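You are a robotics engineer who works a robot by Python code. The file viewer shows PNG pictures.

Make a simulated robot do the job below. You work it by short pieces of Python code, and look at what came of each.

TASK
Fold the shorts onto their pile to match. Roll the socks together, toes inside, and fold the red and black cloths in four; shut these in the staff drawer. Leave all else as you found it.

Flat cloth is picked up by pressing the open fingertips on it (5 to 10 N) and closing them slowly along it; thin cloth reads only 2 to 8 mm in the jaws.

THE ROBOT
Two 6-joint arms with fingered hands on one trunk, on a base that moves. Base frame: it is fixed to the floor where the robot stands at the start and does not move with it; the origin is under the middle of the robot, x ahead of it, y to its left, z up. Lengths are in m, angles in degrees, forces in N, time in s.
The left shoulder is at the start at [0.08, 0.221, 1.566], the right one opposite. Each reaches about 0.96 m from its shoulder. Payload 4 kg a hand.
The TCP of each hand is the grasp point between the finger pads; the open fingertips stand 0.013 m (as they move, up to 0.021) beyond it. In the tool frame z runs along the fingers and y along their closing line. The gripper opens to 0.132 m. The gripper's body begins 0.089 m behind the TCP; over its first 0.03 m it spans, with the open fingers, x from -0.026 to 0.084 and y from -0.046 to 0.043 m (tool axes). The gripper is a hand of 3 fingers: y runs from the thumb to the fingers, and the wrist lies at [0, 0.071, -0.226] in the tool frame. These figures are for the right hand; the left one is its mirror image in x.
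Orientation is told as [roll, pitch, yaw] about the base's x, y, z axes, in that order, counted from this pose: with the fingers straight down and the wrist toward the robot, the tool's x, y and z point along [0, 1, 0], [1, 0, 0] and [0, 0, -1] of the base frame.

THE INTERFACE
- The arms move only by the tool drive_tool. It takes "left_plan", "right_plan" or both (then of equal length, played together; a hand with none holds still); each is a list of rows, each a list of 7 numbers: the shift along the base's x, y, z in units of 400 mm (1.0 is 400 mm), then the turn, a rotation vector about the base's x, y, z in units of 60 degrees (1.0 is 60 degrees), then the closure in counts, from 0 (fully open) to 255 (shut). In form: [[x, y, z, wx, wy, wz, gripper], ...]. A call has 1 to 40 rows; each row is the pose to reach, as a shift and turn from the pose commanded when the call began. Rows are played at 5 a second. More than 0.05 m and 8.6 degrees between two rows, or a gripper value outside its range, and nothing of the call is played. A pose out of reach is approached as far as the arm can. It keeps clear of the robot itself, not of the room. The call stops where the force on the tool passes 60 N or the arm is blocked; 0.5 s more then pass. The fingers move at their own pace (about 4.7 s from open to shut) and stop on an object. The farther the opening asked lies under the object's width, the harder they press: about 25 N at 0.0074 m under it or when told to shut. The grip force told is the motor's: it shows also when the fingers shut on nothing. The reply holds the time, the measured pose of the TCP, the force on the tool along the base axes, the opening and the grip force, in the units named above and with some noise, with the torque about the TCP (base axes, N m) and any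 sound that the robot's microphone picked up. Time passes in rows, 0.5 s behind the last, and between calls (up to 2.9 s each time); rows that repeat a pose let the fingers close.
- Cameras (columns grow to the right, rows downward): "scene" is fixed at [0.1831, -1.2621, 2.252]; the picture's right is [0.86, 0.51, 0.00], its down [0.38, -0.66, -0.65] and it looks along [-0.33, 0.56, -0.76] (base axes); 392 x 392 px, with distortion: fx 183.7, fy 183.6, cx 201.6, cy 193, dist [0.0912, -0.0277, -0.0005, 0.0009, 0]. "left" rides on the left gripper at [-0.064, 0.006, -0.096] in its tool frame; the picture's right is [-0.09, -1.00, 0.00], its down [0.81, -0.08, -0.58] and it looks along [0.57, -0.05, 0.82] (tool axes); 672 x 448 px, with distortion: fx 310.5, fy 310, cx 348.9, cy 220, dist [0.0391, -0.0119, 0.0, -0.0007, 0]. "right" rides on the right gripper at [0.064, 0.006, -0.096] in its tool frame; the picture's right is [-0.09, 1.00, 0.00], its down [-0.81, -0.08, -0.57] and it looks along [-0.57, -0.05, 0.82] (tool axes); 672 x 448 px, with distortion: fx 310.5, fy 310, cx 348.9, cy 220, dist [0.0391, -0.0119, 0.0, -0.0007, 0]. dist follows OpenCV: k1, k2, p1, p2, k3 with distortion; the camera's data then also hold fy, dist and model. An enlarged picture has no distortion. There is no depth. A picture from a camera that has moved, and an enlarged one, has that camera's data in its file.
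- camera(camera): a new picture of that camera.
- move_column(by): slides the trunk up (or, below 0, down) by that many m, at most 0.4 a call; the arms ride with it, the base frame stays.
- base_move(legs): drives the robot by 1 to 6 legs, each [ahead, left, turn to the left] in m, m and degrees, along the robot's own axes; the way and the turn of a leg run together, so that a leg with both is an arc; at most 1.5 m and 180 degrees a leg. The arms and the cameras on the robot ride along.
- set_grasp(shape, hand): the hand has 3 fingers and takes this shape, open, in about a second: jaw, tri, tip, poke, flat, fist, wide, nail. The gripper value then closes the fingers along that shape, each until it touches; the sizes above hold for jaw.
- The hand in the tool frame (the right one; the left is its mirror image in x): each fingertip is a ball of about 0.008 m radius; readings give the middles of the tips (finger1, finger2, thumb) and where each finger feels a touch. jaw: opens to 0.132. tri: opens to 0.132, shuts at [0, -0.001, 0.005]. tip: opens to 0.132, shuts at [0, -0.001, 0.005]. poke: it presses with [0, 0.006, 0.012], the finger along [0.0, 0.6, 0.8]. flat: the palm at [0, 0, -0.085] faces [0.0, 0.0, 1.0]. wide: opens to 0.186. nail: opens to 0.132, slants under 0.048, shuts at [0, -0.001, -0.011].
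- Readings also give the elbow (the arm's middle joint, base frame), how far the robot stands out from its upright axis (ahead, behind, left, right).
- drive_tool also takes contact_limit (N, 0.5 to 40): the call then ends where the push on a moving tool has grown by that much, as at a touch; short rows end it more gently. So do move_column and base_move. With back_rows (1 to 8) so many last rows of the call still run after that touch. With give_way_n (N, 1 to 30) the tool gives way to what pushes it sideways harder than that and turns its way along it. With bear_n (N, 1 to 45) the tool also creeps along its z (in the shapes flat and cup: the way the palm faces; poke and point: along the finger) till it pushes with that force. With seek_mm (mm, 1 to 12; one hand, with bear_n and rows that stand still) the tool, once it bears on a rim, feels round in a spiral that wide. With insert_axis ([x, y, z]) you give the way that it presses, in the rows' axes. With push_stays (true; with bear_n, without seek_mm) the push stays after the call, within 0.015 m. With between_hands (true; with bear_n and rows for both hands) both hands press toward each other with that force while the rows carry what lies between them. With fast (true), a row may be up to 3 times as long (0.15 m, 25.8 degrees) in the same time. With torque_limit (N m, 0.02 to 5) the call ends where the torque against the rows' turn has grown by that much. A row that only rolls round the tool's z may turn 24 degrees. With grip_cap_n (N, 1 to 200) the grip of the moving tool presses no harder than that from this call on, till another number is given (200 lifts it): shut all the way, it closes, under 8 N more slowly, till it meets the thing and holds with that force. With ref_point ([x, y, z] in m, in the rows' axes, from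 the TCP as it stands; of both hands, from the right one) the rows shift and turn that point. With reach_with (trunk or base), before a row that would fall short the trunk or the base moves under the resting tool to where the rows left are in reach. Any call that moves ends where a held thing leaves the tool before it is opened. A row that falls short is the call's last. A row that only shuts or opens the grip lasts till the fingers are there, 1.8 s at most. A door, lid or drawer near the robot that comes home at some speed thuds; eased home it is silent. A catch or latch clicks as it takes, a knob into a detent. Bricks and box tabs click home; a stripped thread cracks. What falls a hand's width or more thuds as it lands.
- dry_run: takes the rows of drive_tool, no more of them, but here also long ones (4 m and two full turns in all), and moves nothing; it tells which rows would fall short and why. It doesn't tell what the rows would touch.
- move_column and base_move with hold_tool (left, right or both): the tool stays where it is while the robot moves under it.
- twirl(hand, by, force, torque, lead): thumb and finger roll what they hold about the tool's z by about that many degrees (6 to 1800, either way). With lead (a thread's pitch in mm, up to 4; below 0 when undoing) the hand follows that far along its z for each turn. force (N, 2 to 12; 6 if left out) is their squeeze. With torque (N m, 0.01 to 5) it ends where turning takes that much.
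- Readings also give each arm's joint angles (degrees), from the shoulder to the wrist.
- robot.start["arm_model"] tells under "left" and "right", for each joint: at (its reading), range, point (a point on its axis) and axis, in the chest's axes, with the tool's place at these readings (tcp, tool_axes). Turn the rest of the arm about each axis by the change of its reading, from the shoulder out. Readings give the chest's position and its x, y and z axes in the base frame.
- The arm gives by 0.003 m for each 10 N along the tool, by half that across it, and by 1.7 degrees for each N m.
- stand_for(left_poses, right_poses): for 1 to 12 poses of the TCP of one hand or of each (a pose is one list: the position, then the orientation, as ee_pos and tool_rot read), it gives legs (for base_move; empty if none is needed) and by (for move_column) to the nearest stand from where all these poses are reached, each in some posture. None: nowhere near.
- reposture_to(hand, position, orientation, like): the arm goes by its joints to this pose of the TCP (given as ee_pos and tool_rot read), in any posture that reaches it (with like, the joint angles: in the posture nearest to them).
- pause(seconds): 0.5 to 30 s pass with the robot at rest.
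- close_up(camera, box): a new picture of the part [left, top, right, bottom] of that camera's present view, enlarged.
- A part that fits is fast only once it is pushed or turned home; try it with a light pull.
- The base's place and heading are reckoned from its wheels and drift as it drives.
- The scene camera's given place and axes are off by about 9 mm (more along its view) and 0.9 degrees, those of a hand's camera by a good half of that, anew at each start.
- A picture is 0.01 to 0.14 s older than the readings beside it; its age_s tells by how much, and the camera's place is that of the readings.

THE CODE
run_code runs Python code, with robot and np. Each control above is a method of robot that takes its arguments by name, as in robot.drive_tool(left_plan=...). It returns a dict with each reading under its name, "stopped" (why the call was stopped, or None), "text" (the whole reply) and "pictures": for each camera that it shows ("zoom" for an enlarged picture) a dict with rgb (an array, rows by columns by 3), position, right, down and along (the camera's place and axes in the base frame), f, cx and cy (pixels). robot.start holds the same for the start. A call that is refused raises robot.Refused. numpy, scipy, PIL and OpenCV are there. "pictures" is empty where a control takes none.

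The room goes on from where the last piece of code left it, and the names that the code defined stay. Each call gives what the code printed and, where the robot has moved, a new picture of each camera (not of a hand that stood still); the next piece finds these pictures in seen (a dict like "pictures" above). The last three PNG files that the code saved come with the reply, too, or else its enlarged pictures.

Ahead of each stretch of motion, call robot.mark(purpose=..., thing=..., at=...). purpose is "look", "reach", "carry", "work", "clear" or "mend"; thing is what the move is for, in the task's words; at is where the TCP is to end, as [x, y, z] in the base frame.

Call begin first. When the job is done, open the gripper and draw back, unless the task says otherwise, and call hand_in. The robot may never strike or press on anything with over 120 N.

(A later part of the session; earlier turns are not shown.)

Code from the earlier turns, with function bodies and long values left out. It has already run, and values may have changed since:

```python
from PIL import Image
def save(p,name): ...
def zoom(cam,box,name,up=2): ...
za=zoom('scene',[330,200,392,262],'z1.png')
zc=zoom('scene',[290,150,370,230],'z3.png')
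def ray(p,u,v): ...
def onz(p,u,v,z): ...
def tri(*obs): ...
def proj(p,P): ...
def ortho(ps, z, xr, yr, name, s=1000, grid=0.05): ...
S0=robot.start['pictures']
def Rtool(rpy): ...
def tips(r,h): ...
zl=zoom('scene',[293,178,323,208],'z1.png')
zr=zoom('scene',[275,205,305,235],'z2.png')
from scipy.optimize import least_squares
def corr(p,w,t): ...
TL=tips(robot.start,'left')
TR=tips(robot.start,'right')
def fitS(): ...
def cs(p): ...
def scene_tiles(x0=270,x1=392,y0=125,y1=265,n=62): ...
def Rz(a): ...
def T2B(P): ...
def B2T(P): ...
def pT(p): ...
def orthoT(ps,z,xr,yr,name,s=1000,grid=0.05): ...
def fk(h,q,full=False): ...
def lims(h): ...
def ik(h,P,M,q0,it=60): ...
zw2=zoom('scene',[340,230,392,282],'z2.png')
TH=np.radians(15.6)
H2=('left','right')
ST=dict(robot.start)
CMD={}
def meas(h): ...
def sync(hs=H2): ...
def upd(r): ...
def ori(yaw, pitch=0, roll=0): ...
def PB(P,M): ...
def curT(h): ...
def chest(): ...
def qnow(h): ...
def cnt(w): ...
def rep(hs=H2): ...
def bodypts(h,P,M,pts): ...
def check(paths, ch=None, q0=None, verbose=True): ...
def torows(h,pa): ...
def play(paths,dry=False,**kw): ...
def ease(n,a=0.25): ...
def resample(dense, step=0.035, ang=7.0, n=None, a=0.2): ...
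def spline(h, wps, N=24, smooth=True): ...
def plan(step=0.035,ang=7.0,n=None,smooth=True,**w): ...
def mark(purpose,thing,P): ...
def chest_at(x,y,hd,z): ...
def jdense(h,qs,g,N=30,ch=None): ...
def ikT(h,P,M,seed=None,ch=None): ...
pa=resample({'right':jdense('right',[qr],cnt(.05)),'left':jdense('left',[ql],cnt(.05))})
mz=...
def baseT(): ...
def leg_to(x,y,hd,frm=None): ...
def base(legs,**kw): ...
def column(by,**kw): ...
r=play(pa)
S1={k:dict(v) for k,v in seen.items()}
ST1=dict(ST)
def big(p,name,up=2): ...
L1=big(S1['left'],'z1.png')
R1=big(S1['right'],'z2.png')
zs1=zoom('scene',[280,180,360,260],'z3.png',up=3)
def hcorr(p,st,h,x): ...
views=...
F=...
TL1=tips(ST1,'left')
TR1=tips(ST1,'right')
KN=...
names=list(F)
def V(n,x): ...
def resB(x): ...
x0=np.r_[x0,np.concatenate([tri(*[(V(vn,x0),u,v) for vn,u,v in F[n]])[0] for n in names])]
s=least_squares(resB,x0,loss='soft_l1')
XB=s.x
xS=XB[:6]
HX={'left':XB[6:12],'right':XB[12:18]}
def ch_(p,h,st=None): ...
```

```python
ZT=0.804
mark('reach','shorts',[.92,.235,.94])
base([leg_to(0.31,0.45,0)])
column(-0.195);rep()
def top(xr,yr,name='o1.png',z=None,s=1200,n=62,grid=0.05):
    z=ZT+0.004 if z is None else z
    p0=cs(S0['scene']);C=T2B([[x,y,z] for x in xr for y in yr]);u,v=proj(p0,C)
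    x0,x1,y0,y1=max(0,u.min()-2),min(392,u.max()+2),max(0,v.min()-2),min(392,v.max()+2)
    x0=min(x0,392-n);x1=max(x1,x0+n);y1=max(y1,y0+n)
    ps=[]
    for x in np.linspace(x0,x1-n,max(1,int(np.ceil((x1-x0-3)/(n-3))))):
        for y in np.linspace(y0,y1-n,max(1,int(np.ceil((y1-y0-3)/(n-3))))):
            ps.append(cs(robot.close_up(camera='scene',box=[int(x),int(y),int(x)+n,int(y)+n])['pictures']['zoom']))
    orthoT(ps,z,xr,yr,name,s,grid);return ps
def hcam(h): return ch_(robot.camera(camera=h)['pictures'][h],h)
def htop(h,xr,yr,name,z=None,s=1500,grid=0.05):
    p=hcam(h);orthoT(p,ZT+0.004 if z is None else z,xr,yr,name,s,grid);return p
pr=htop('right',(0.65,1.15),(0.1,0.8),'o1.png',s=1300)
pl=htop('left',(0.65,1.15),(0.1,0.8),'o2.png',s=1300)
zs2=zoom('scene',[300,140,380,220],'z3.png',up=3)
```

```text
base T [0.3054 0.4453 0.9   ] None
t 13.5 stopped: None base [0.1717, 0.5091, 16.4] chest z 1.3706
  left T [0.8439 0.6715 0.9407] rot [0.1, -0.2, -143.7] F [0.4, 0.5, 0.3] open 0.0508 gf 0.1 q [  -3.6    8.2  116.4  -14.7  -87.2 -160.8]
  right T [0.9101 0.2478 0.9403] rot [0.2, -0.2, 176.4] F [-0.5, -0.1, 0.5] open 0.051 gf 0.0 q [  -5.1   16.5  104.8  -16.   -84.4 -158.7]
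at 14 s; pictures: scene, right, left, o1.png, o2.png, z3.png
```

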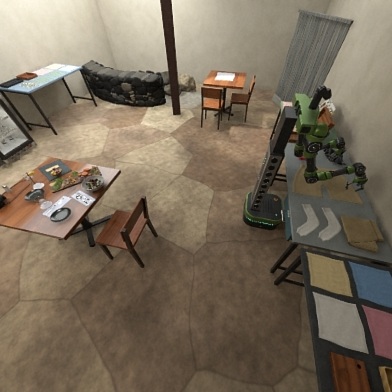

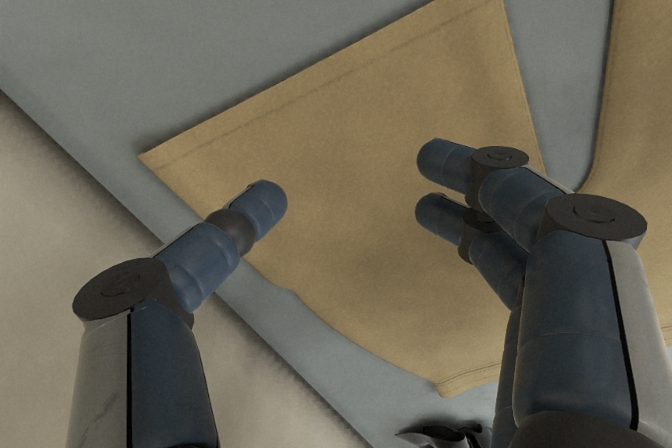

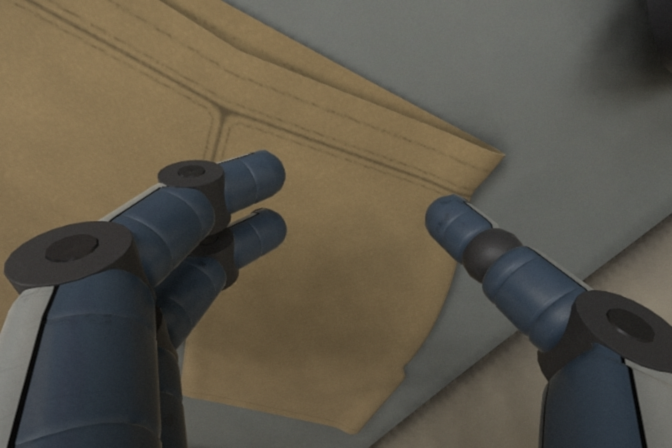

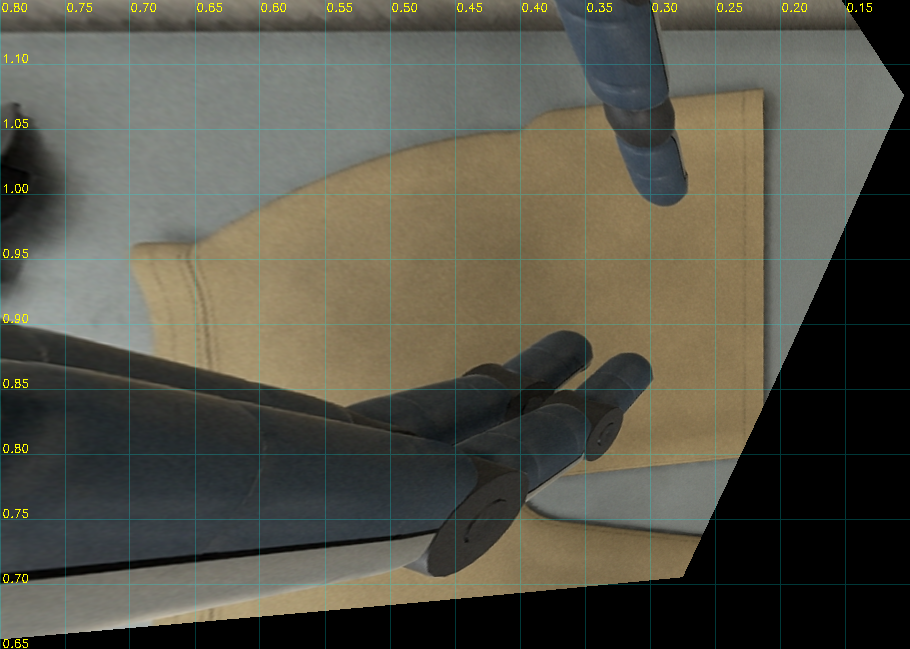

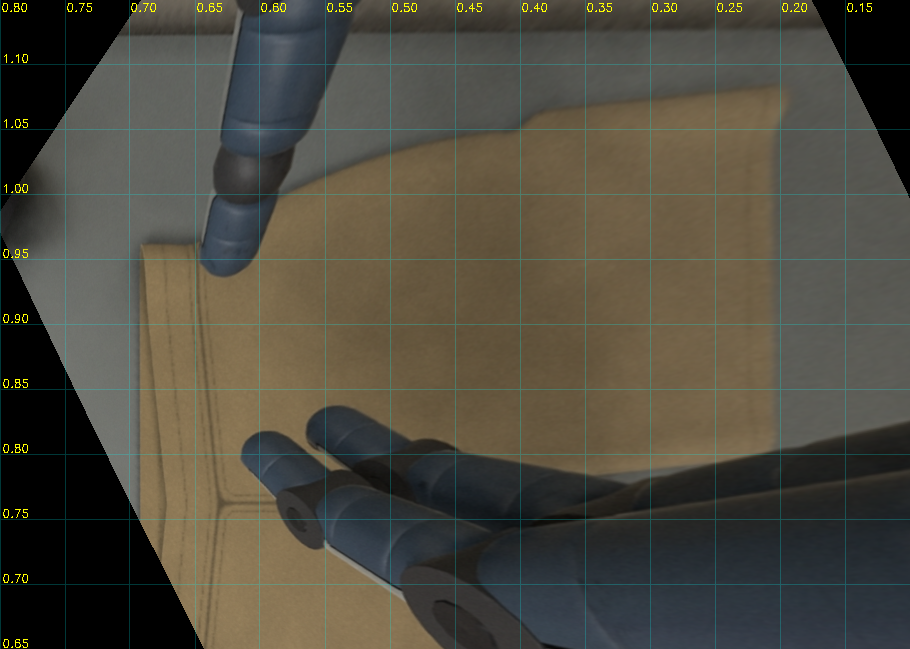

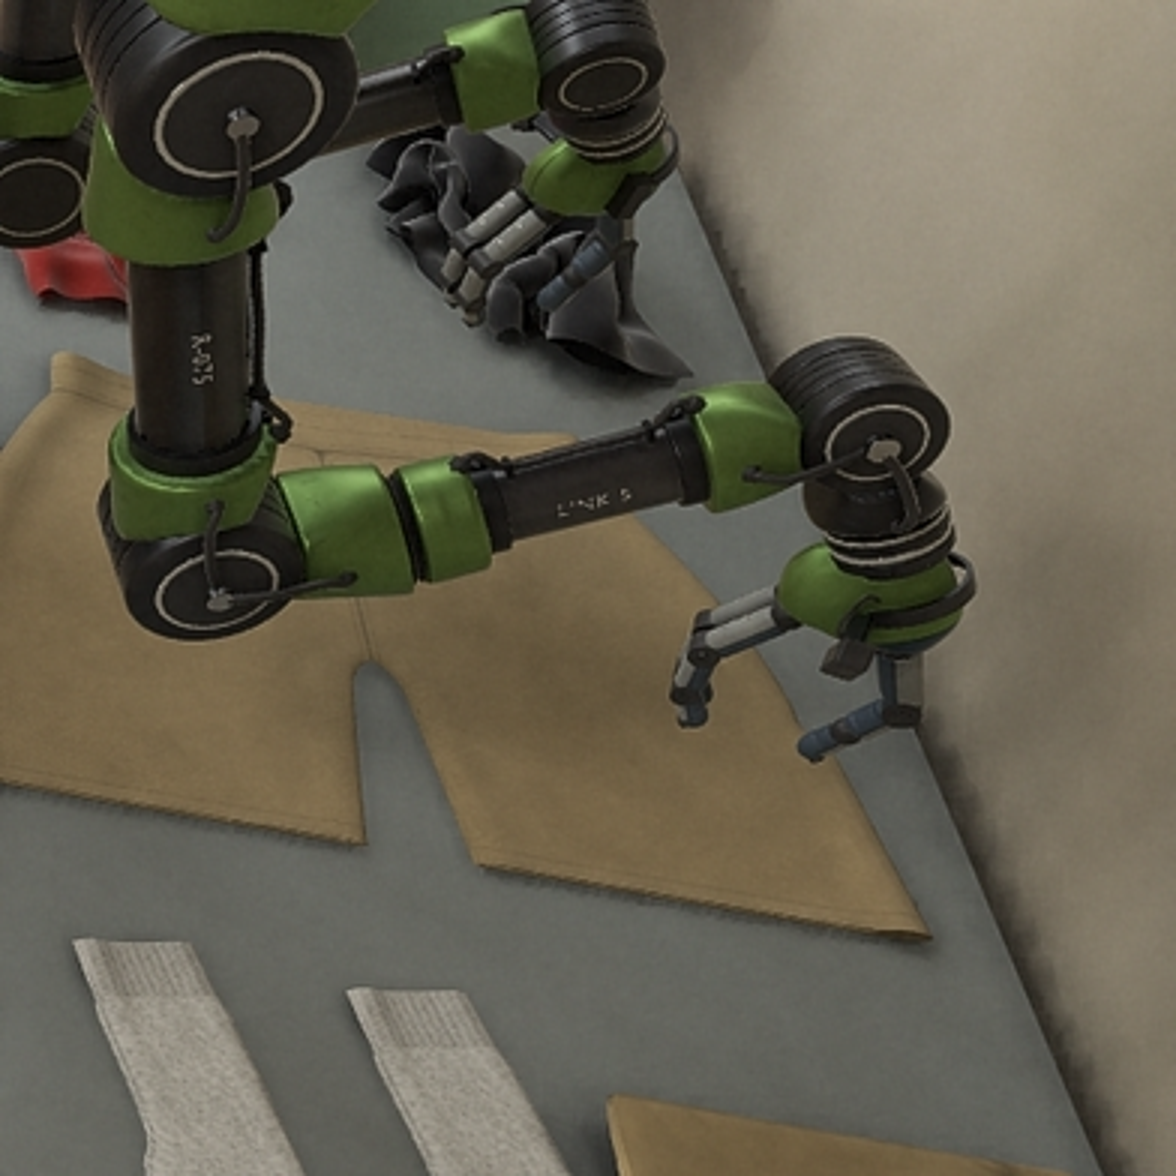

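```python
for n,u,v in (('R1',452,274),('R1',476,293),('L1',818,615),('zs1',735,1045),('zs1',745,1075),('L1',400,780),('L1',490,783)):
    print(n,B2T(onz(V(n,XB),u,v,0)).round(3))
Image.fromarray(R1['rgb'][110:190,190:270]).resize((800,800),Image.BICUBIC).save('z1.png')
# thumb knuckle from scene
print(B2T(tips(ST,'right')).round(4))
for u,v in((812,745),(902,712),(922,712),(975,590)): 
    o,d=ray(cs(zs2),u,v);o=B2T(o);d=B2T(d)
    P,M=curT('right');n=M[:,0];X=o+d*((P-o)@n)/(d@n);print((M.T@(X-P)).round(3),X.round(3))
```

```text
R1 [ 1.154 -0.397  0.   ]
R1 [ 1.151 -0.341  0.   ]
L1 [ 1.168 -1.297  0.   ]
zs1 [1.152 0.109 0.   ]
zs1 [1.155 0.082 0.   ]
L1 [-0.155 -2.496  0.   ]
L1 [ 0.183 -2.468  0.   ]
[[0.8738 0.2482 0.9353]
 [0.8816 0.2697 0.9362]
 [0.9424 0.2368 0.9364]]
[ 0.    -0.033  0.003] [0.941 0.237 0.938]
[-0.    -0.058 -0.043] [0.965 0.229 0.984]
[ 0.    -0.066 -0.048] [0.973 0.226 0.988]
[-0.    -0.042 -0.142] [0.95  0.234 1.082]
at 14 s; pictures: z1.png
```

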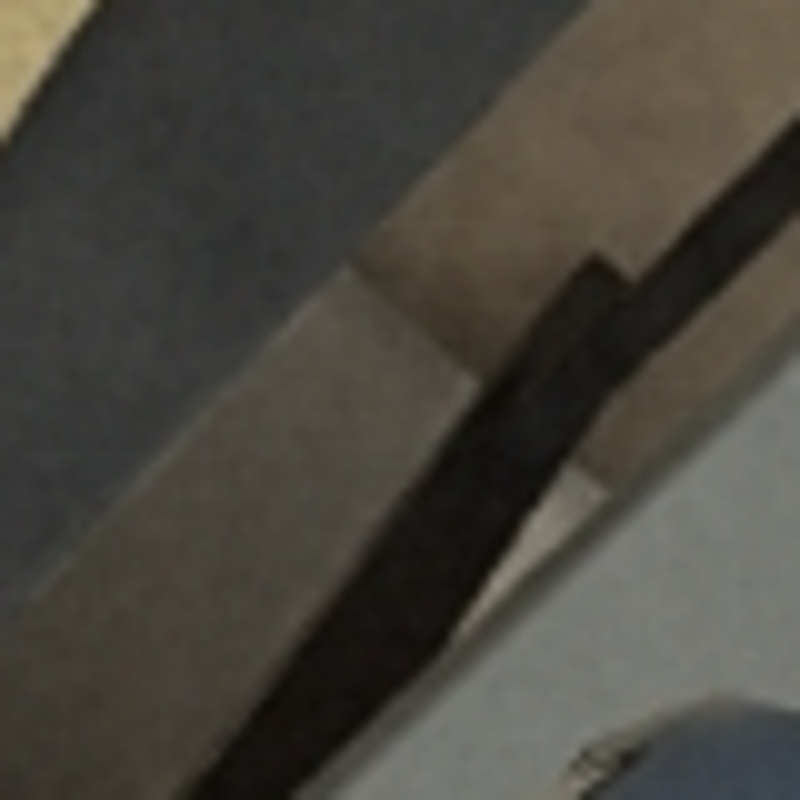

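```python
def hold(h,gs): P,M=CMD[h];return [(P,M,g) for g in gs]
mark('reach','shorts',[1.041,.2386,.82])
g=cnt(.045)
pa=plan(right=[([1.02,.240,.885],ori(160),g),([1.041,.2386,.828],ori(160),g)],left=[([.925,.665,.885],ori(-160),g),([.939,.664,.828],ori(-160),g)],step=0.03)
check(pa);play(pa);rep()
r=play({h:hold(h,[g]*7) for h in H2},bear_n=7);rep();print(r['text'][:1500])
```

```text
right n 8 maxerr 0.0000 bad [] margin [102.  85.  46. 146.  32.  14.] maxdq 7 wall 1.101 low 0.870 qend [  -3.   35.   57.  -18.  -55. -151.]
left n 8 maxerr 0.0000 bad [] margin [103.  76.  34. 148.  29.  11.] maxdq 5 wall 0.999 low 0.870 qend [  -4.   17.   84.  -16.  -64. -155.]
 arm gap 0.258
t 16.5 stopped: None base [0.1717, 0.5091, 16.4] chest z 1.3706
  left T [0.9391 0.665  0.8271] rot [0.1, 0.0, -144.1] F [-0.1, 0.2, 0.6] open 0.0454 gf 0.1 q [  -3.8   16.9   84.7  -16.2  -64.7 -154.7]
  right T [1.0415 0.2399 0.8271] rot [0.0, -0.1, 175.5] F [0.4, -0.5, 0.4] open 0.0443 gf 0.2 q [  -3.    34.2   57.7  -18.4  -55.7 -150.5]
t 18.1 stopped: None base [0.1716, 0.5091, 16.4] chest z 1.3708
  left T [0.9387 0.6654 0.8171] rot [0.1, -0.1, -144.1] F [0.3, 0.2, 7.0] open 0.0452 gf 0.0 q [  -3.7   17.1   82.6  -16.4  -63.  -154.2]
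  right T [1.0415 0.2395 0.8157] rot [-0.1, -0.2, 175.5] F [-1.2, -0.8, 8.7] open 0.045 gf 0.1 q [  -3.    34.8   54.4  -18.8  -53.4 -149.7]
time: 18.1
left_ee_pos: [0.7252, 0.8933, 0.8171]
left_tool_rot: [0.1, -0.1, -144.1]
left_ft_force: [0.3, 0.2, 7.0]
left_mean force: [0.29, 0.12, 2.89]
left_torque: [-0.06, 0.32, 0.05]
left_opening: 0.0452
left_gripper_force: 0.0
left_shape: jaw
left_fingertips: [[-0.0127, 0.0304, 0.0042], [0.0113, 0.0316, 0.0044], [-0.0003, -0.0327, 0.0036]]
left_joint angles: [-3.7, 17.1, 0.0, 82.6, -16.4, -63.0, -154.2]
left_elbow: [0.331, 0.776, 1.024]
right_ee_pos: [0.9387, 0.5107, 0.8157]
right_tool_rot: [-0.1, -0.2, 175.5]
right_ft_force: [-1.2, -0.8, 8.7]
right_mean force: [-0.42, -0.28, 2.38]
right_torque: [0.06, 0.22, 0.04]
right_opening: 0.045
right_gripper_force: 0.1
right_shape: jaw
right_fingertips: [[0.0119, 0.0309, 0.0049], [-0.0118, 0.0311, 0.0051], [-0.0002, -0.0313, 0.0046]]
right_joint angles: [-3.0, 34.8, 0.0, 54.4, -18.8, -53.4, -149.7]
right_elbow: [0.545, 0.402, 1.085]
left joints allow a turn about the tool's z of: [10.0, -110.0]
right joints allow a turn about the tool's z of: [50.0, -10.0]
trunk travel left (down, up): [-0.623, 0.217]
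robot x, y, heading: [0.1716, 0.5091, 16.4]
stands out: [0.8, 0.29, 0.3, 0.3]
chest position: [0.1765, 0.5103, 1.3708]
chest axes: [[0.959, 0.2833, -0.0015], [-0.2833, 0.959, -0.0002], [0.0014, 0.0006, 1.0]]
at 18 s; pictures: scene, right, left
```

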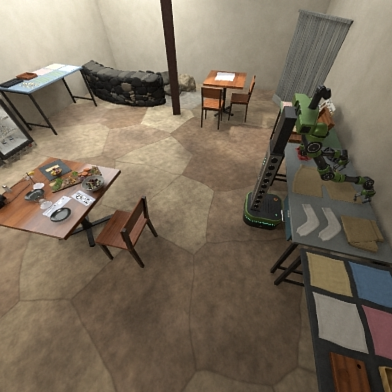

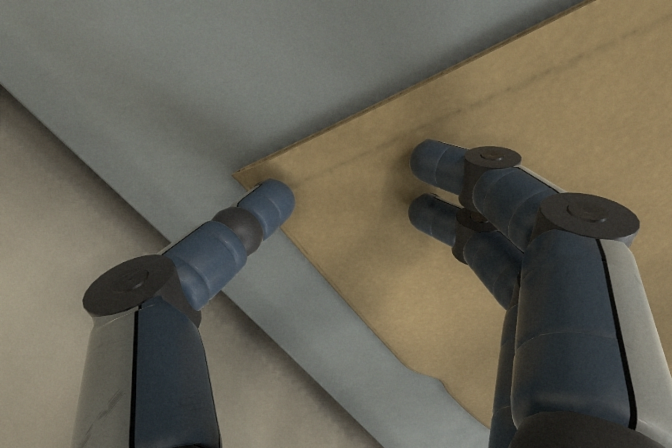

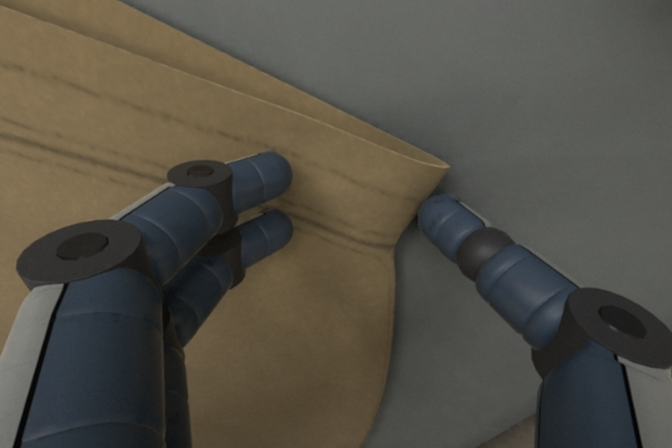

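```python
mark('work','shorts',[1.041,.2386,.816])
gs=list(np.linspace(g,255,11)[1:])+[255]*2
r=play({h:hold(h,gs) for h in H2},bear_n=7);rep();print([ (k,v) for k,v in r.items() if 'touch' in k or 'tips' in k])
```

```text
t 24.9 stopped: None base [0.1717, 0.5091, 16.4] chest z 1.3706
  left T [0.9388 0.6652 0.8138] rot [0.2, 0.1, -144.1] F [-1.6, -0.8, 7.2] open 0.0029 gf 24.7 q [  -3.7   16.9   82.3  -16.5  -62.4 -154. ]
  right T [1.0415 0.24   0.8138] rot [-0.1, 0.0, 175.4] F [-0.8, 1.3, 6.2] open 0.0107 gf 24.9 q [  -3.1   34.7   54.3  -19.1  -53.1 -149.3]
[('left_fingertips', [[-0.0114, 0.0031, 0.0022], [0.0121, 0.0024, 0.002], [0.0, -0.0009, -0.001]]), ('right_fingertips', [[0.0112, 0.0095, 0.0032], [-0.0136, 0.0075, 0.0029], [0.0005, -0.0072, 0.0004]])]
at 25 s; pictures: scene, right, left
```

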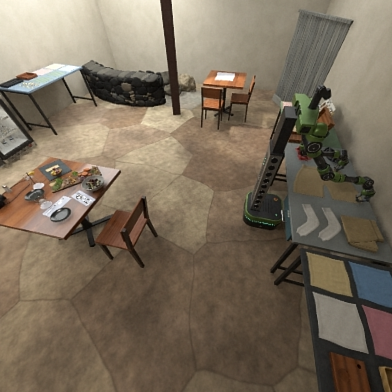

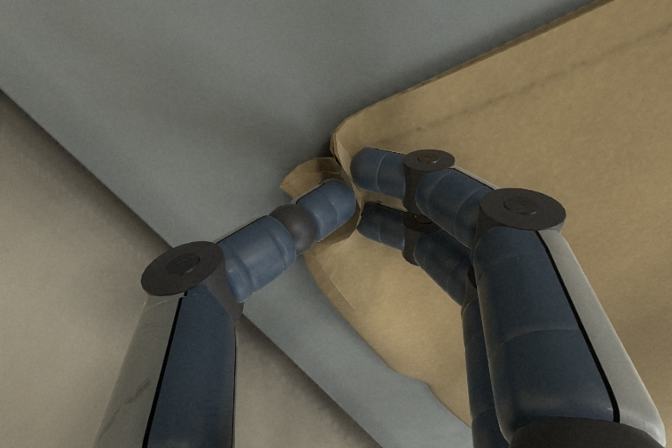

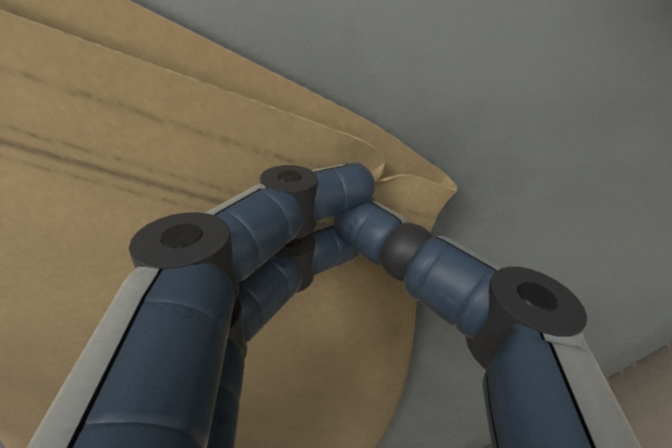

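```python
_=zoom('left',[270,120,480,260],'z1.png',up=1);_=zoom('right',[250,110,460,250],'z2.png',up=1)
print(r['text'])
```

```text
time: 24.9
left_ee_pos: [0.7253, 0.8931, 0.8138]
left_tool_rot: [0.2, 0.1, -144.1]
left_ft_force: [-1.6, -0.8, 7.2]
left_mean force: [-0.1, -0.9, 6.34]
left_torque: [-0.17, 0.07, -0.01]
left_opening: 0.0029
left_gripper_force: 24.7
left_shape: jaw
left_fingertips: [[-0.0114, 0.0031, 0.0022], [0.0121, 0.0024, 0.002], [0.0, -0.0009, -0.001]]
left_joint angles: [-3.7, 16.9, 0.0, 82.3, -16.5, -62.4, -154.0]
left_elbow: [0.33, 0.776, 1.023]
right_ee_pos: [0.9386, 0.5112, 0.8138]
right_tool_rot: [-0.1, 0.0, 175.4]
right_ft_force: [-0.8, 1.3, 6.2]
right_mean force: [-0.94, 0.48, 6.66]
right_torque: [-0.05, 0.03, -0.03]
right_opening: 0.0107
right_gripper_force: 24.9
right_shape: jaw
right_fingertips: [[0.0112, 0.0095, 0.0032], [-0.0136, 0.0075, 0.0029], [0.0005, -0.0072, 0.0004]]
right_joint angles: [-3.1, 34.7, 0.0, 54.3, -19.1, -53.1, -149.3]
right_elbow: [0.545, 0.402, 1.084]
left joints allow a turn about the tool's z of: [10.0, -120.0]
right joints allow a turn about the tool's z of: [50.0, -10.0]
trunk travel left (down, up): [-0.623, 0.217]
robot x, y, heading: [0.1717, 0.5091, 16.4]
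stands out: [0.79, 0.29, 0.3, 0.3]
chest position: [0.1768, 0.51, 1.3706]
chest axes: [[0.959, 0.2834, -0.0016], [-0.2834, 0.959, 0.0001], [0.0016, 0.0004, 1.0]]
at 25 s; pictures: z1.png, z2.png
```

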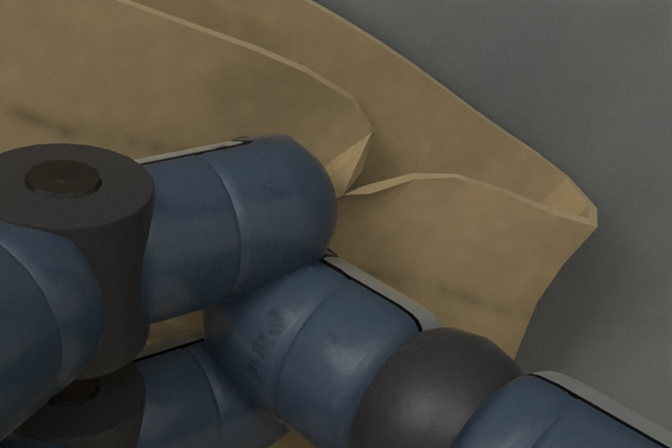

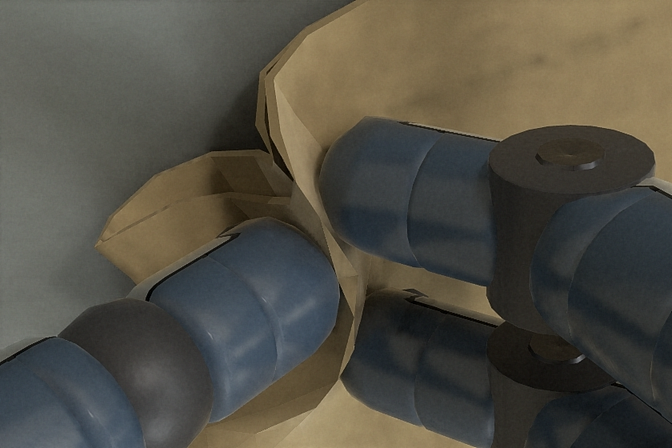

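```python
mark('work','shorts',[.86,.24,1.035])
pa=plan(right=[([1.025,.24,.86],ori(160,0),255),([.96,.24,.965],ori(160,4),255),([.86,.24,1.035],ori(160,8),255)],
        left=[([.928,.665,.845],ori(-160,0),255),([.895,.665,.89],ori(-160,4),255),([.86,.665,.92],ori(-160,8),255)],step=0.02)
check(pa);play(pa);rep()
zs2=zoom('scene',[290,140,370,220],'z3.png',up=3)
```

```text
right n 18 maxerr 0.0000 bad [] margin [102.  80.  22. 145.  21.  11.] maxdq 5 wall 1.100 low 0.862 qend [  -5.   14.  125.  -17.  -94. -161.]
left n 18 maxerr 0.0001 bad [] margin [103.  70.  32. 148.  41.  15.] maxdq 3 wall 0.998 low 0.862 qend [  -4.    4.  115.  -16.  -74. -157.]
 arm gap 0.265
STOP stopped in row 5 (left hand): the held thing left the tool; the commanded pose is now the measured one
t 26.2 stopped: stopped in row 5 (left hand): the held thing left the tool; the commanded pose is now the measured one base [0.1717, 0.5091, 16.4] chest z 1.3706
  left T [0.9252 0.6656 0.8469] rot [0.1, 0.0, -144.6] F [-0.8, 1.0, -0.8] open 0.0 gf 2.9 q [  -3.7   15.1   90.5  -15.3  -68.3 -156.5]
  right T [1.02   0.2402 0.8667] rot [-0.3, 0.5, 176.0] F [0.0, 0.3, -0.5] open 0.0104 gf 24.7 q [  -3.1   29.6   71.8  -16.5  -64.1 -154.1]
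at 26 s; pictures: scene, right, left, z3.png
```

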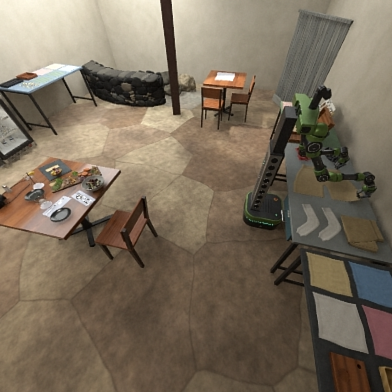

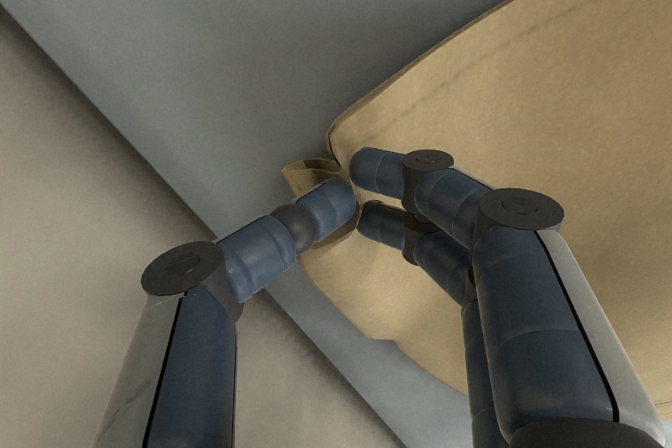

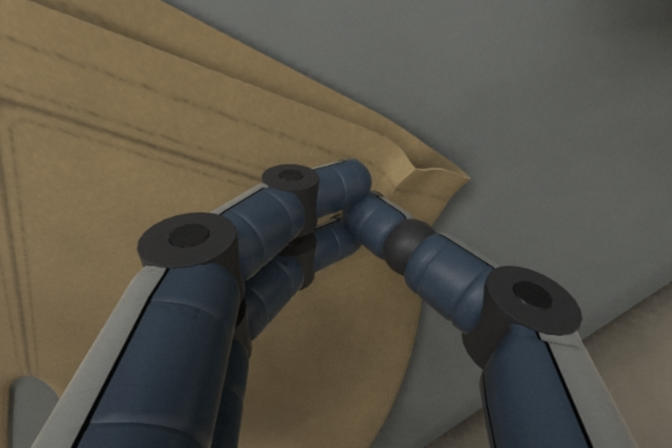

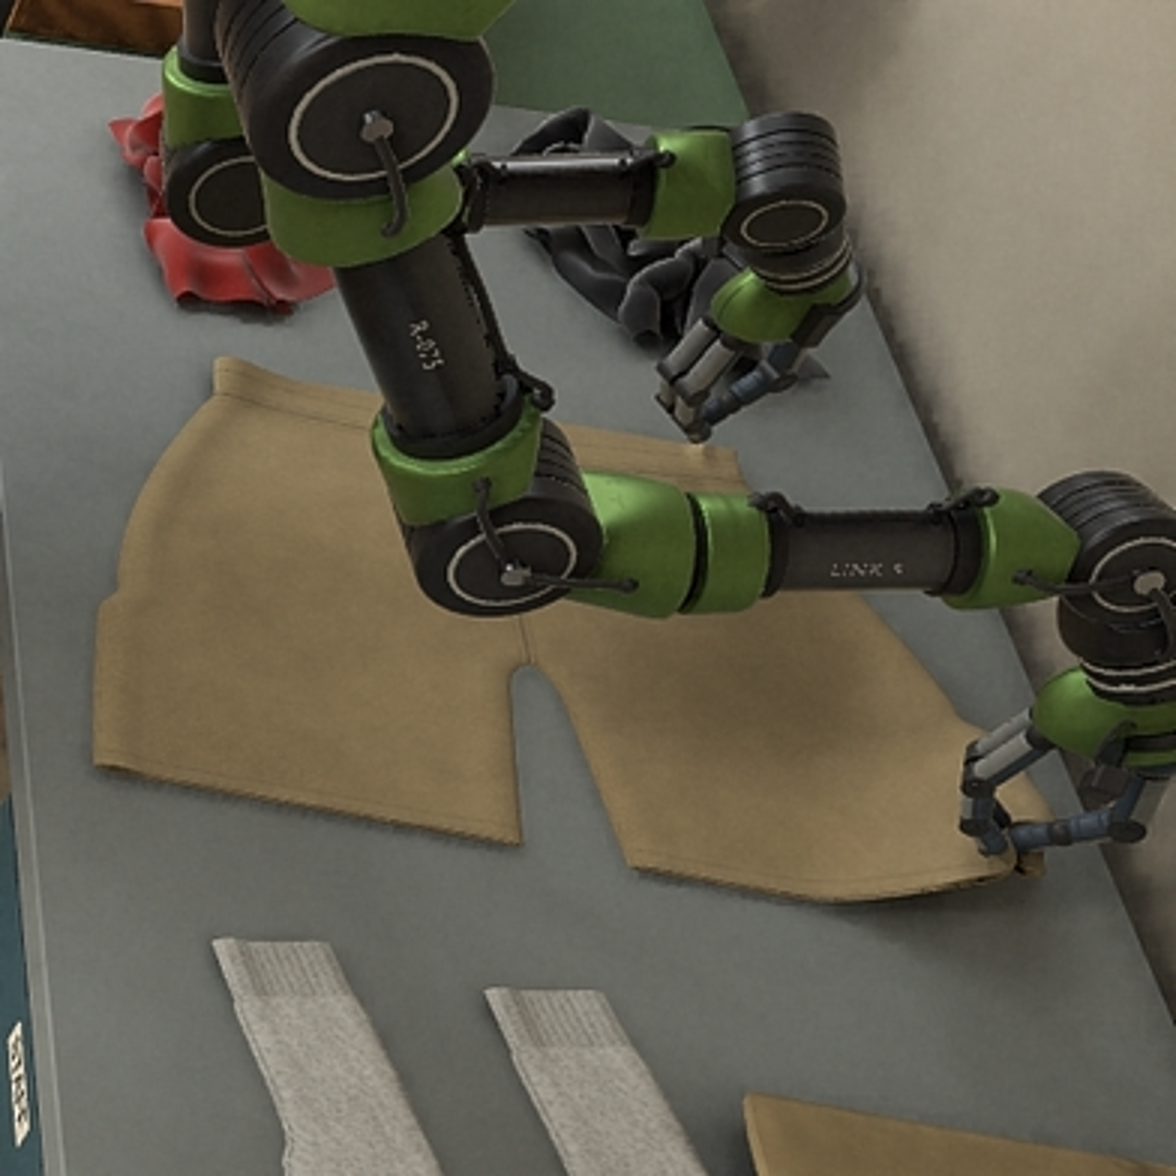

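```python
def pt(p,u,v,z=None): return B2T(onz(p,u,v,ZT+0.004 if z is None else z)).round(4)
pl=ch_(seen['left'],'left')
print(pt(pl,470,178),pt(pl,437,222),pt(pl,415,320),pt(pl,200,55))
def pinch(hs,w,N=7,press=6,nclose=10):
    g=cnt(w)
    gs=[g]*press+list(np.linspace(g,255,nclose+1)[1:])+[255]*2
    r=play({h:hold(h,gs) for h in hs},bear_n=N);rep(hs);return r
mark('mend','shorts',[.917,.658,.816])
g=cnt(.05)
pa=plan(left=[([.921,.662,.845],ori(-160),cnt(.035)),([.917,.658,.824],ori(-160),g)],n=8)
play(pa);rep(['left'])
_=big(hcam('left'),'z1.png',1)
```

```text
[0.9758 0.6835 0.808 ] [0.9765 0.656  0.808 ] [1.0087 0.5833 0.808 ] [0.854  0.6822 0.808 ]
t 28.9 stopped: None base [0.1717, 0.5091, 16.4] chest z 1.3706
  left T [0.9168 0.6573 0.8244] rot [0.1, 0.0, -144.6] F [0.1, -0.1, 0.0] open 0.0491 gf 0.0 q [  -4.8   13.4   89.1  -16.4  -65.6 -154.4]
at 29 s; pictures: scene, left, z1.png
```

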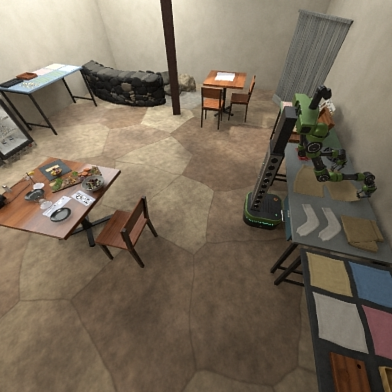

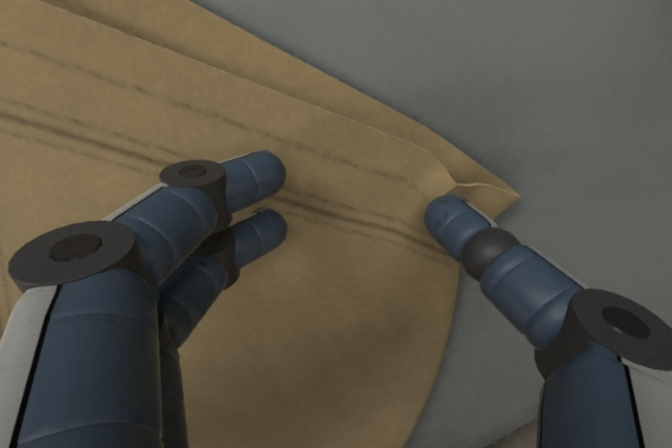

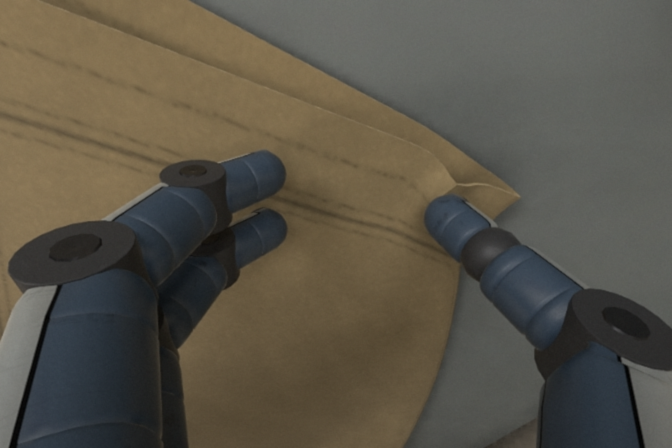

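```python
P,M=CMD['left'];P2=P+T2B([0.010,0,0])
gs=[g]*5+list(np.linspace(g,255,11)[1:])+[255]*2
r=play({'left':[(P2,M,x) for x in gs]},bear_n=8);rep();print(r['left_fingertips'])
_=zoom('left',[250,100,490,260],'z1.png',up=1)
```

```text
t 34.8 stopped: None base [0.1717, 0.5091, 16.4] chest z 1.3707
  left T [0.927  0.6563 0.815 ] rot [0.2, 0.1, -144.7] F [-1.3, -1.6, 8.4] open 0.011 gf 25.5 q [  -4.8   15.    85.2  -16.6  -63.4 -153.8]
  right T [1.0197 0.2399 0.8668] rot [-0.3, 0.4, 176.0] F [-0.1, 0.6, -0.1] open 0.0104 gf 24.3 q [  -3.1   29.7   71.5  -16.5  -64.1 -154. ]
[[-0.0123, 0.0094, 0.0032], [0.0121, 0.0087, 0.0029], [-0.0003, -0.0071, 0.0004]]
at 35 s; pictures: scene, left, z1.png
```

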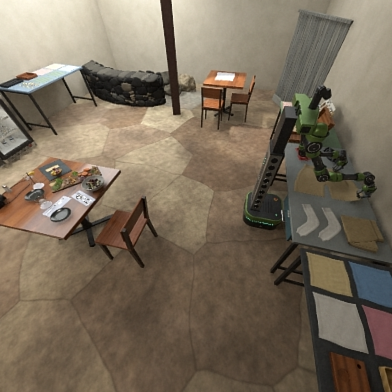

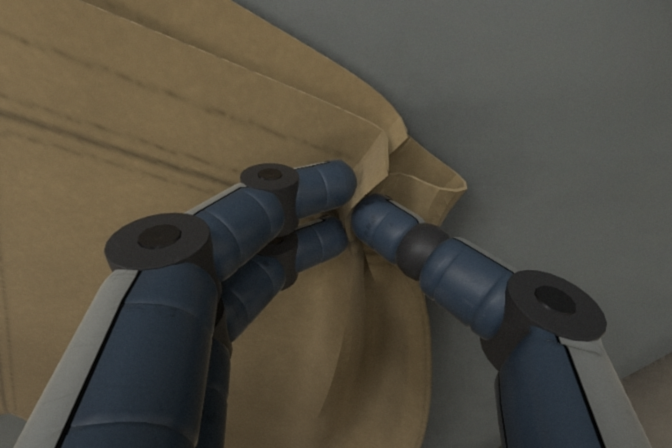

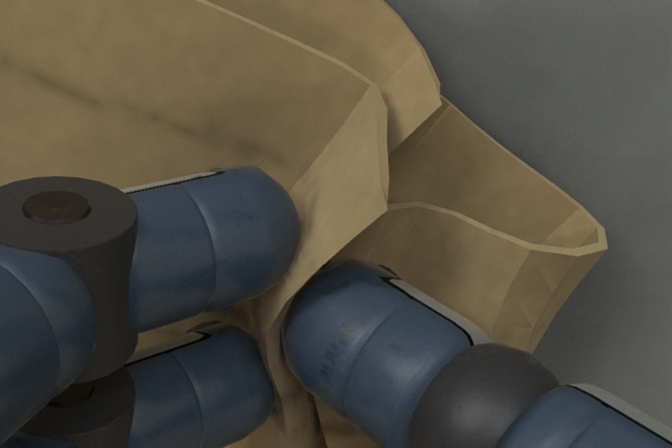

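```python
mark('work','shorts',[.68,.24,1.03])
pa=plan(right=[([.96,.24,.965],ori(160,4),255),([.85,.24,1.035],ori(160,8),255)],
        left=[([.905,.657,.865],ori(-160,4),255),([.85,.657,.908],ori(-160,8),255)],step=0.022)
check(pa);r=play(pa);rep()
if not r['stopped']:
    base([[-0.17,0,0]]);rep()
zs2=zoom('scene',[285,140,365,220],'z3.png',up=3)
```

```text
right n 14 maxerr 0.0001 bad [] margin [101.  78.  20. 147.  21.  11.] maxdq 5 wall 1.077 low 0.916 qend [  -6.   12.  127.  -17.  -94. -161.]
left n 14 maxerr 0.0001 bad [] margin [101.  68.  32. 147.  42.  16.] maxdq 3 wall 0.986 low 0.861 qend [  -6.    2.  115.  -17.  -73. -156.]
 arm gap 0.260
t 38.6 stopped: None base [0.1717, 0.5091, 16.4] chest z 1.3706
  left T [0.85   0.658  0.9048] rot [2.5, 7.4, -144.1] F [1.3, -1.3, -0.7] open 0.0082 gf 25.0 q [  -5.9    1.8  115.6  -17.4  -72.8 -155.5]
  right T [0.8496 0.2394 1.0349] rot [-2.9, 7.4, 175.5] F [0.1, 1.5, -1.2] open 0.0102 gf 24.7 q [  -5.2   12.   128.2  -16.9  -94.7 -161.4]
base T [0.1328 0.4425 1.    ] None
t 40.9 stopped: None base [0.0089, 0.4619, 16.6] chest z 1.3706
  left T [0.68   0.6562 0.904 ] rot [2.5, 7.4, -144.0] F [0.8, -1.2, -0.4] open 0.0082 gf 25.3 q [  -6.     1.7  115.5  -17.4  -72.8 -155.4]
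  right T [0.6808 0.2379 1.0346] rot [-2.9, 7.4, 175.7] F [0.0, 1.2, -0.7] open 0.0102 gf 24.6 q [  -5.2   12.   128.1  -16.8  -94.7 -161.4]
at 41 s; pictures: scene, right, left, z3.png
```

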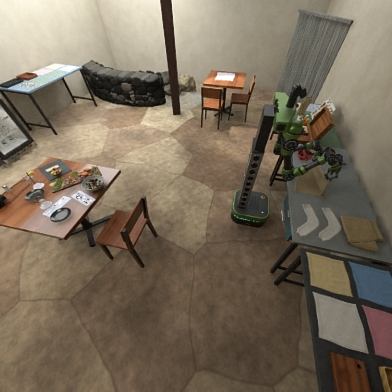

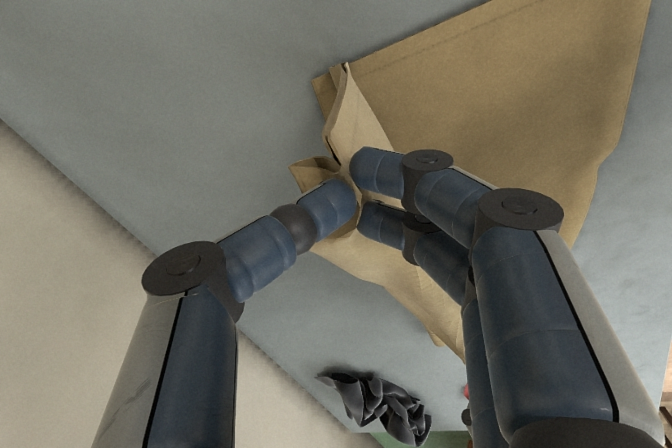

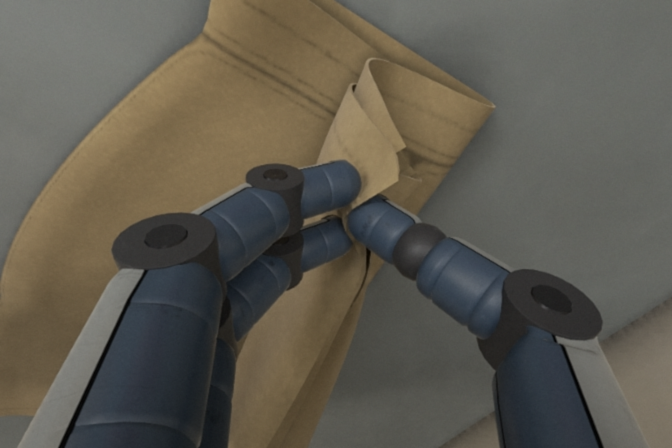

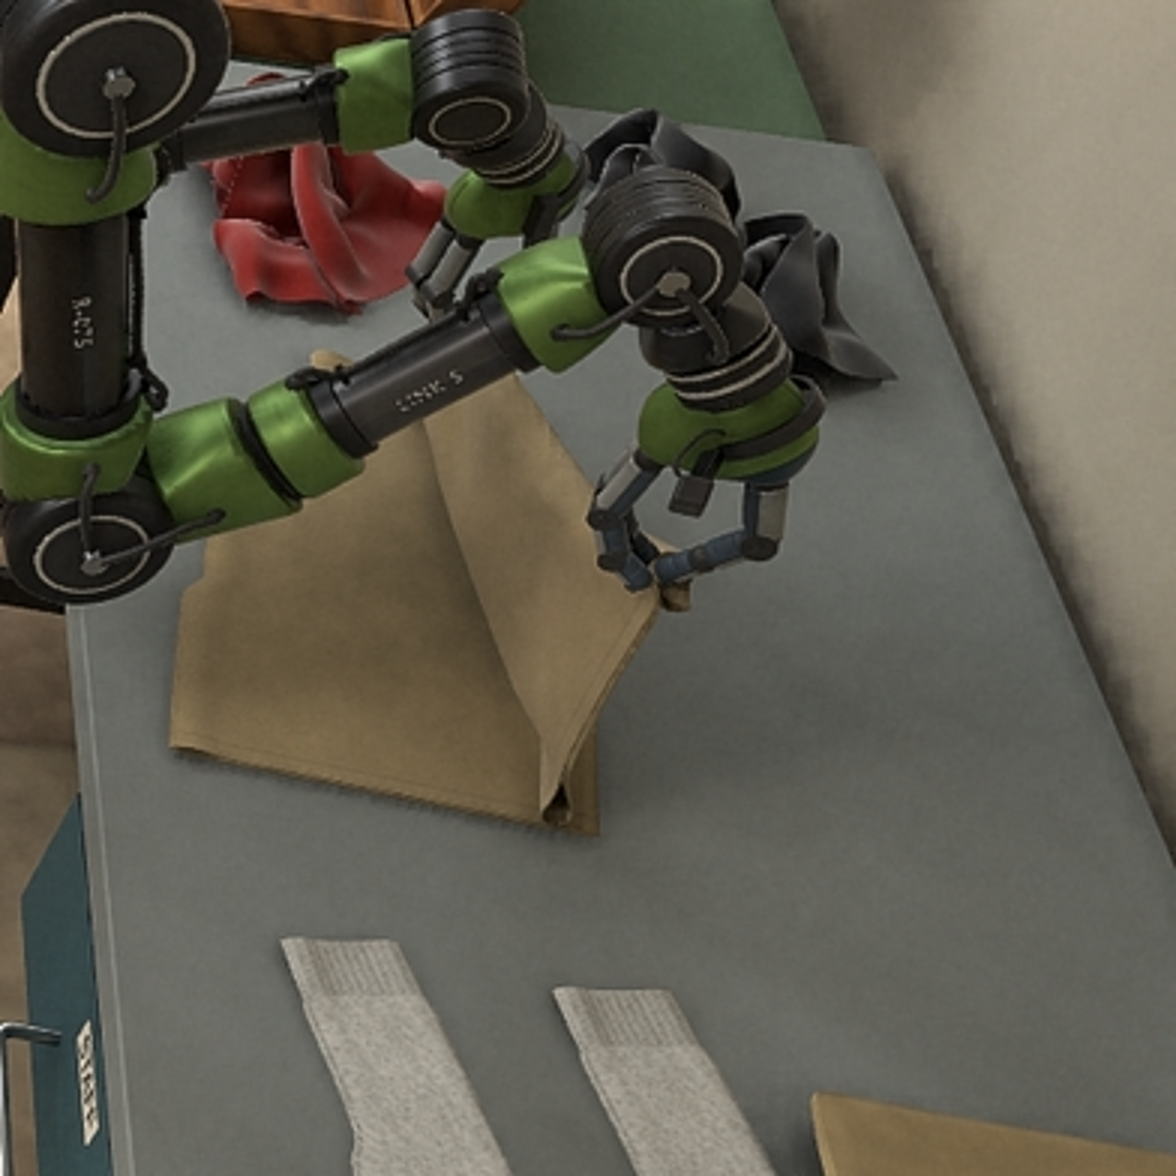

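```python
pl=ch_(seen['left'],'left');pr=ch_(seen['right'],'right')
print('waist fold',pt(pl,493,106,.815),'band',pt(pl,203,33),'inner hem',pt(pr,312,81),'hip step',pt(pr,615,150))
print('scene hem',pt(cs(zs2),171,745),pt(cs(zs2),598,834),'waist',pt(cs(zs2),311,352))
pa=plan(right=[([.59,.238,.97],ori(160,22),255),([.53,.238,.89],ori(160,34),255),([.512,.238,.845],ori(160,40),255)],
        left=[([.655,.657,.885],ori(-160,22),255),([.638,.657,.86],ori(-160,34),255),([.630,.657,.843],ori(-160,40),255)],step=0.022)
check(pa)
```

```text
waist fold [0.7625 0.7018 0.815 ] band [0.6057 0.6688 0.808 ] inner hem [0.7476 0.2256 0.808 ] hip step [0.4941 0.4107 0.808 ]
scene hem [0.4688 0.2395 0.808 ] [0.7477 0.2243 0.808 ] waist [0.6126 0.7161 0.808 ]
right n 15 maxerr 0.0001 bad [] margin [85. 23.  6. 80. 22. 11.] maxdq 13 wall 0.724 low 0.846 qend [-22. -43. 123. -84. -35. -77.]
left n 15 maxerr 0.0001 bad [] margin [ 98.  42.  27. 103.  44.  17.] maxdq 8 wall 0.729 low 0.844 qend [  -9.  -24.  114.  -61.  -23. -104.]
 arm gap 0.262
at 41 s; pictures: none, as the robot has not moved
```

```python
orthoT(pl,ZT+.004,(0.42,0.85),(0.35,0.8),'o1.png',1800)
orthoT(pr,ZT+.004,(0.42,0.85),(0.15,0.6),'o2.png',1800)
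_=top((0.40,0.9),(0.15,0.8),'o3.png',s=1400)
```

```text
at 41 s; pictures: o1.png, o2.png, o3.png
```

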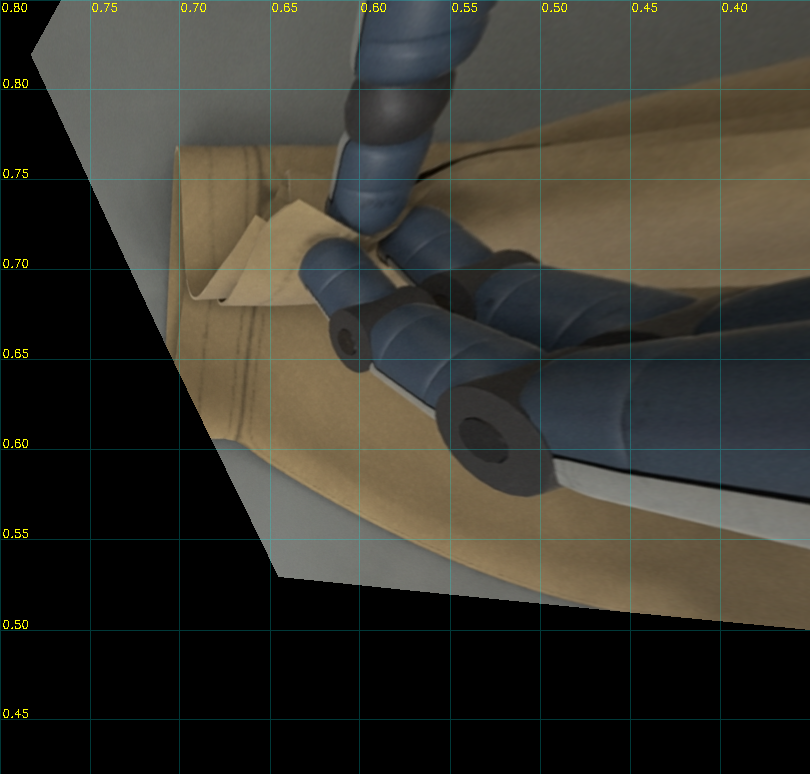

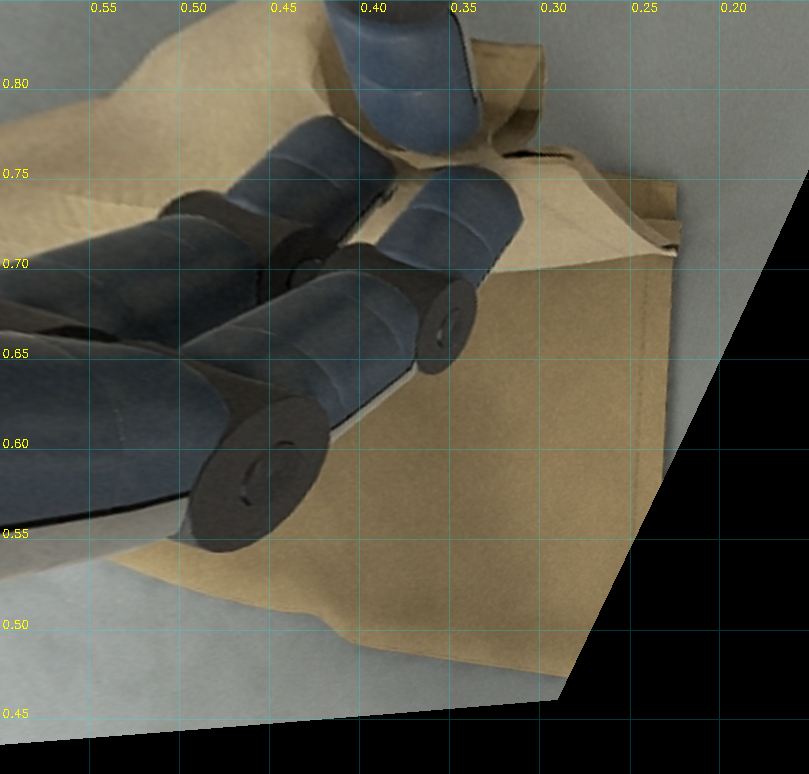

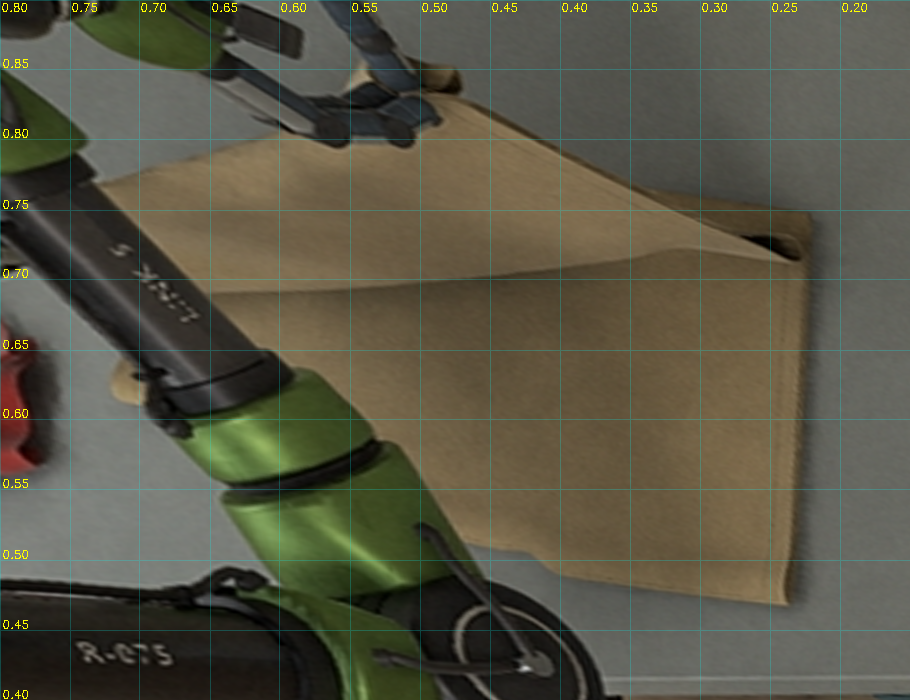

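```python
zz=ch_(zoom('left',[300,20,540,240],'z1.png',up=2),'left')
zz2=ch_(zoom('right',[370,240,510,400],'z2.png',up=1),'right')
print(B2T(zz['position']))
```

```text
[0.6370905  0.71088117 0.9909086 ]
at 41 s; pictures: z1.png, z2.png
```

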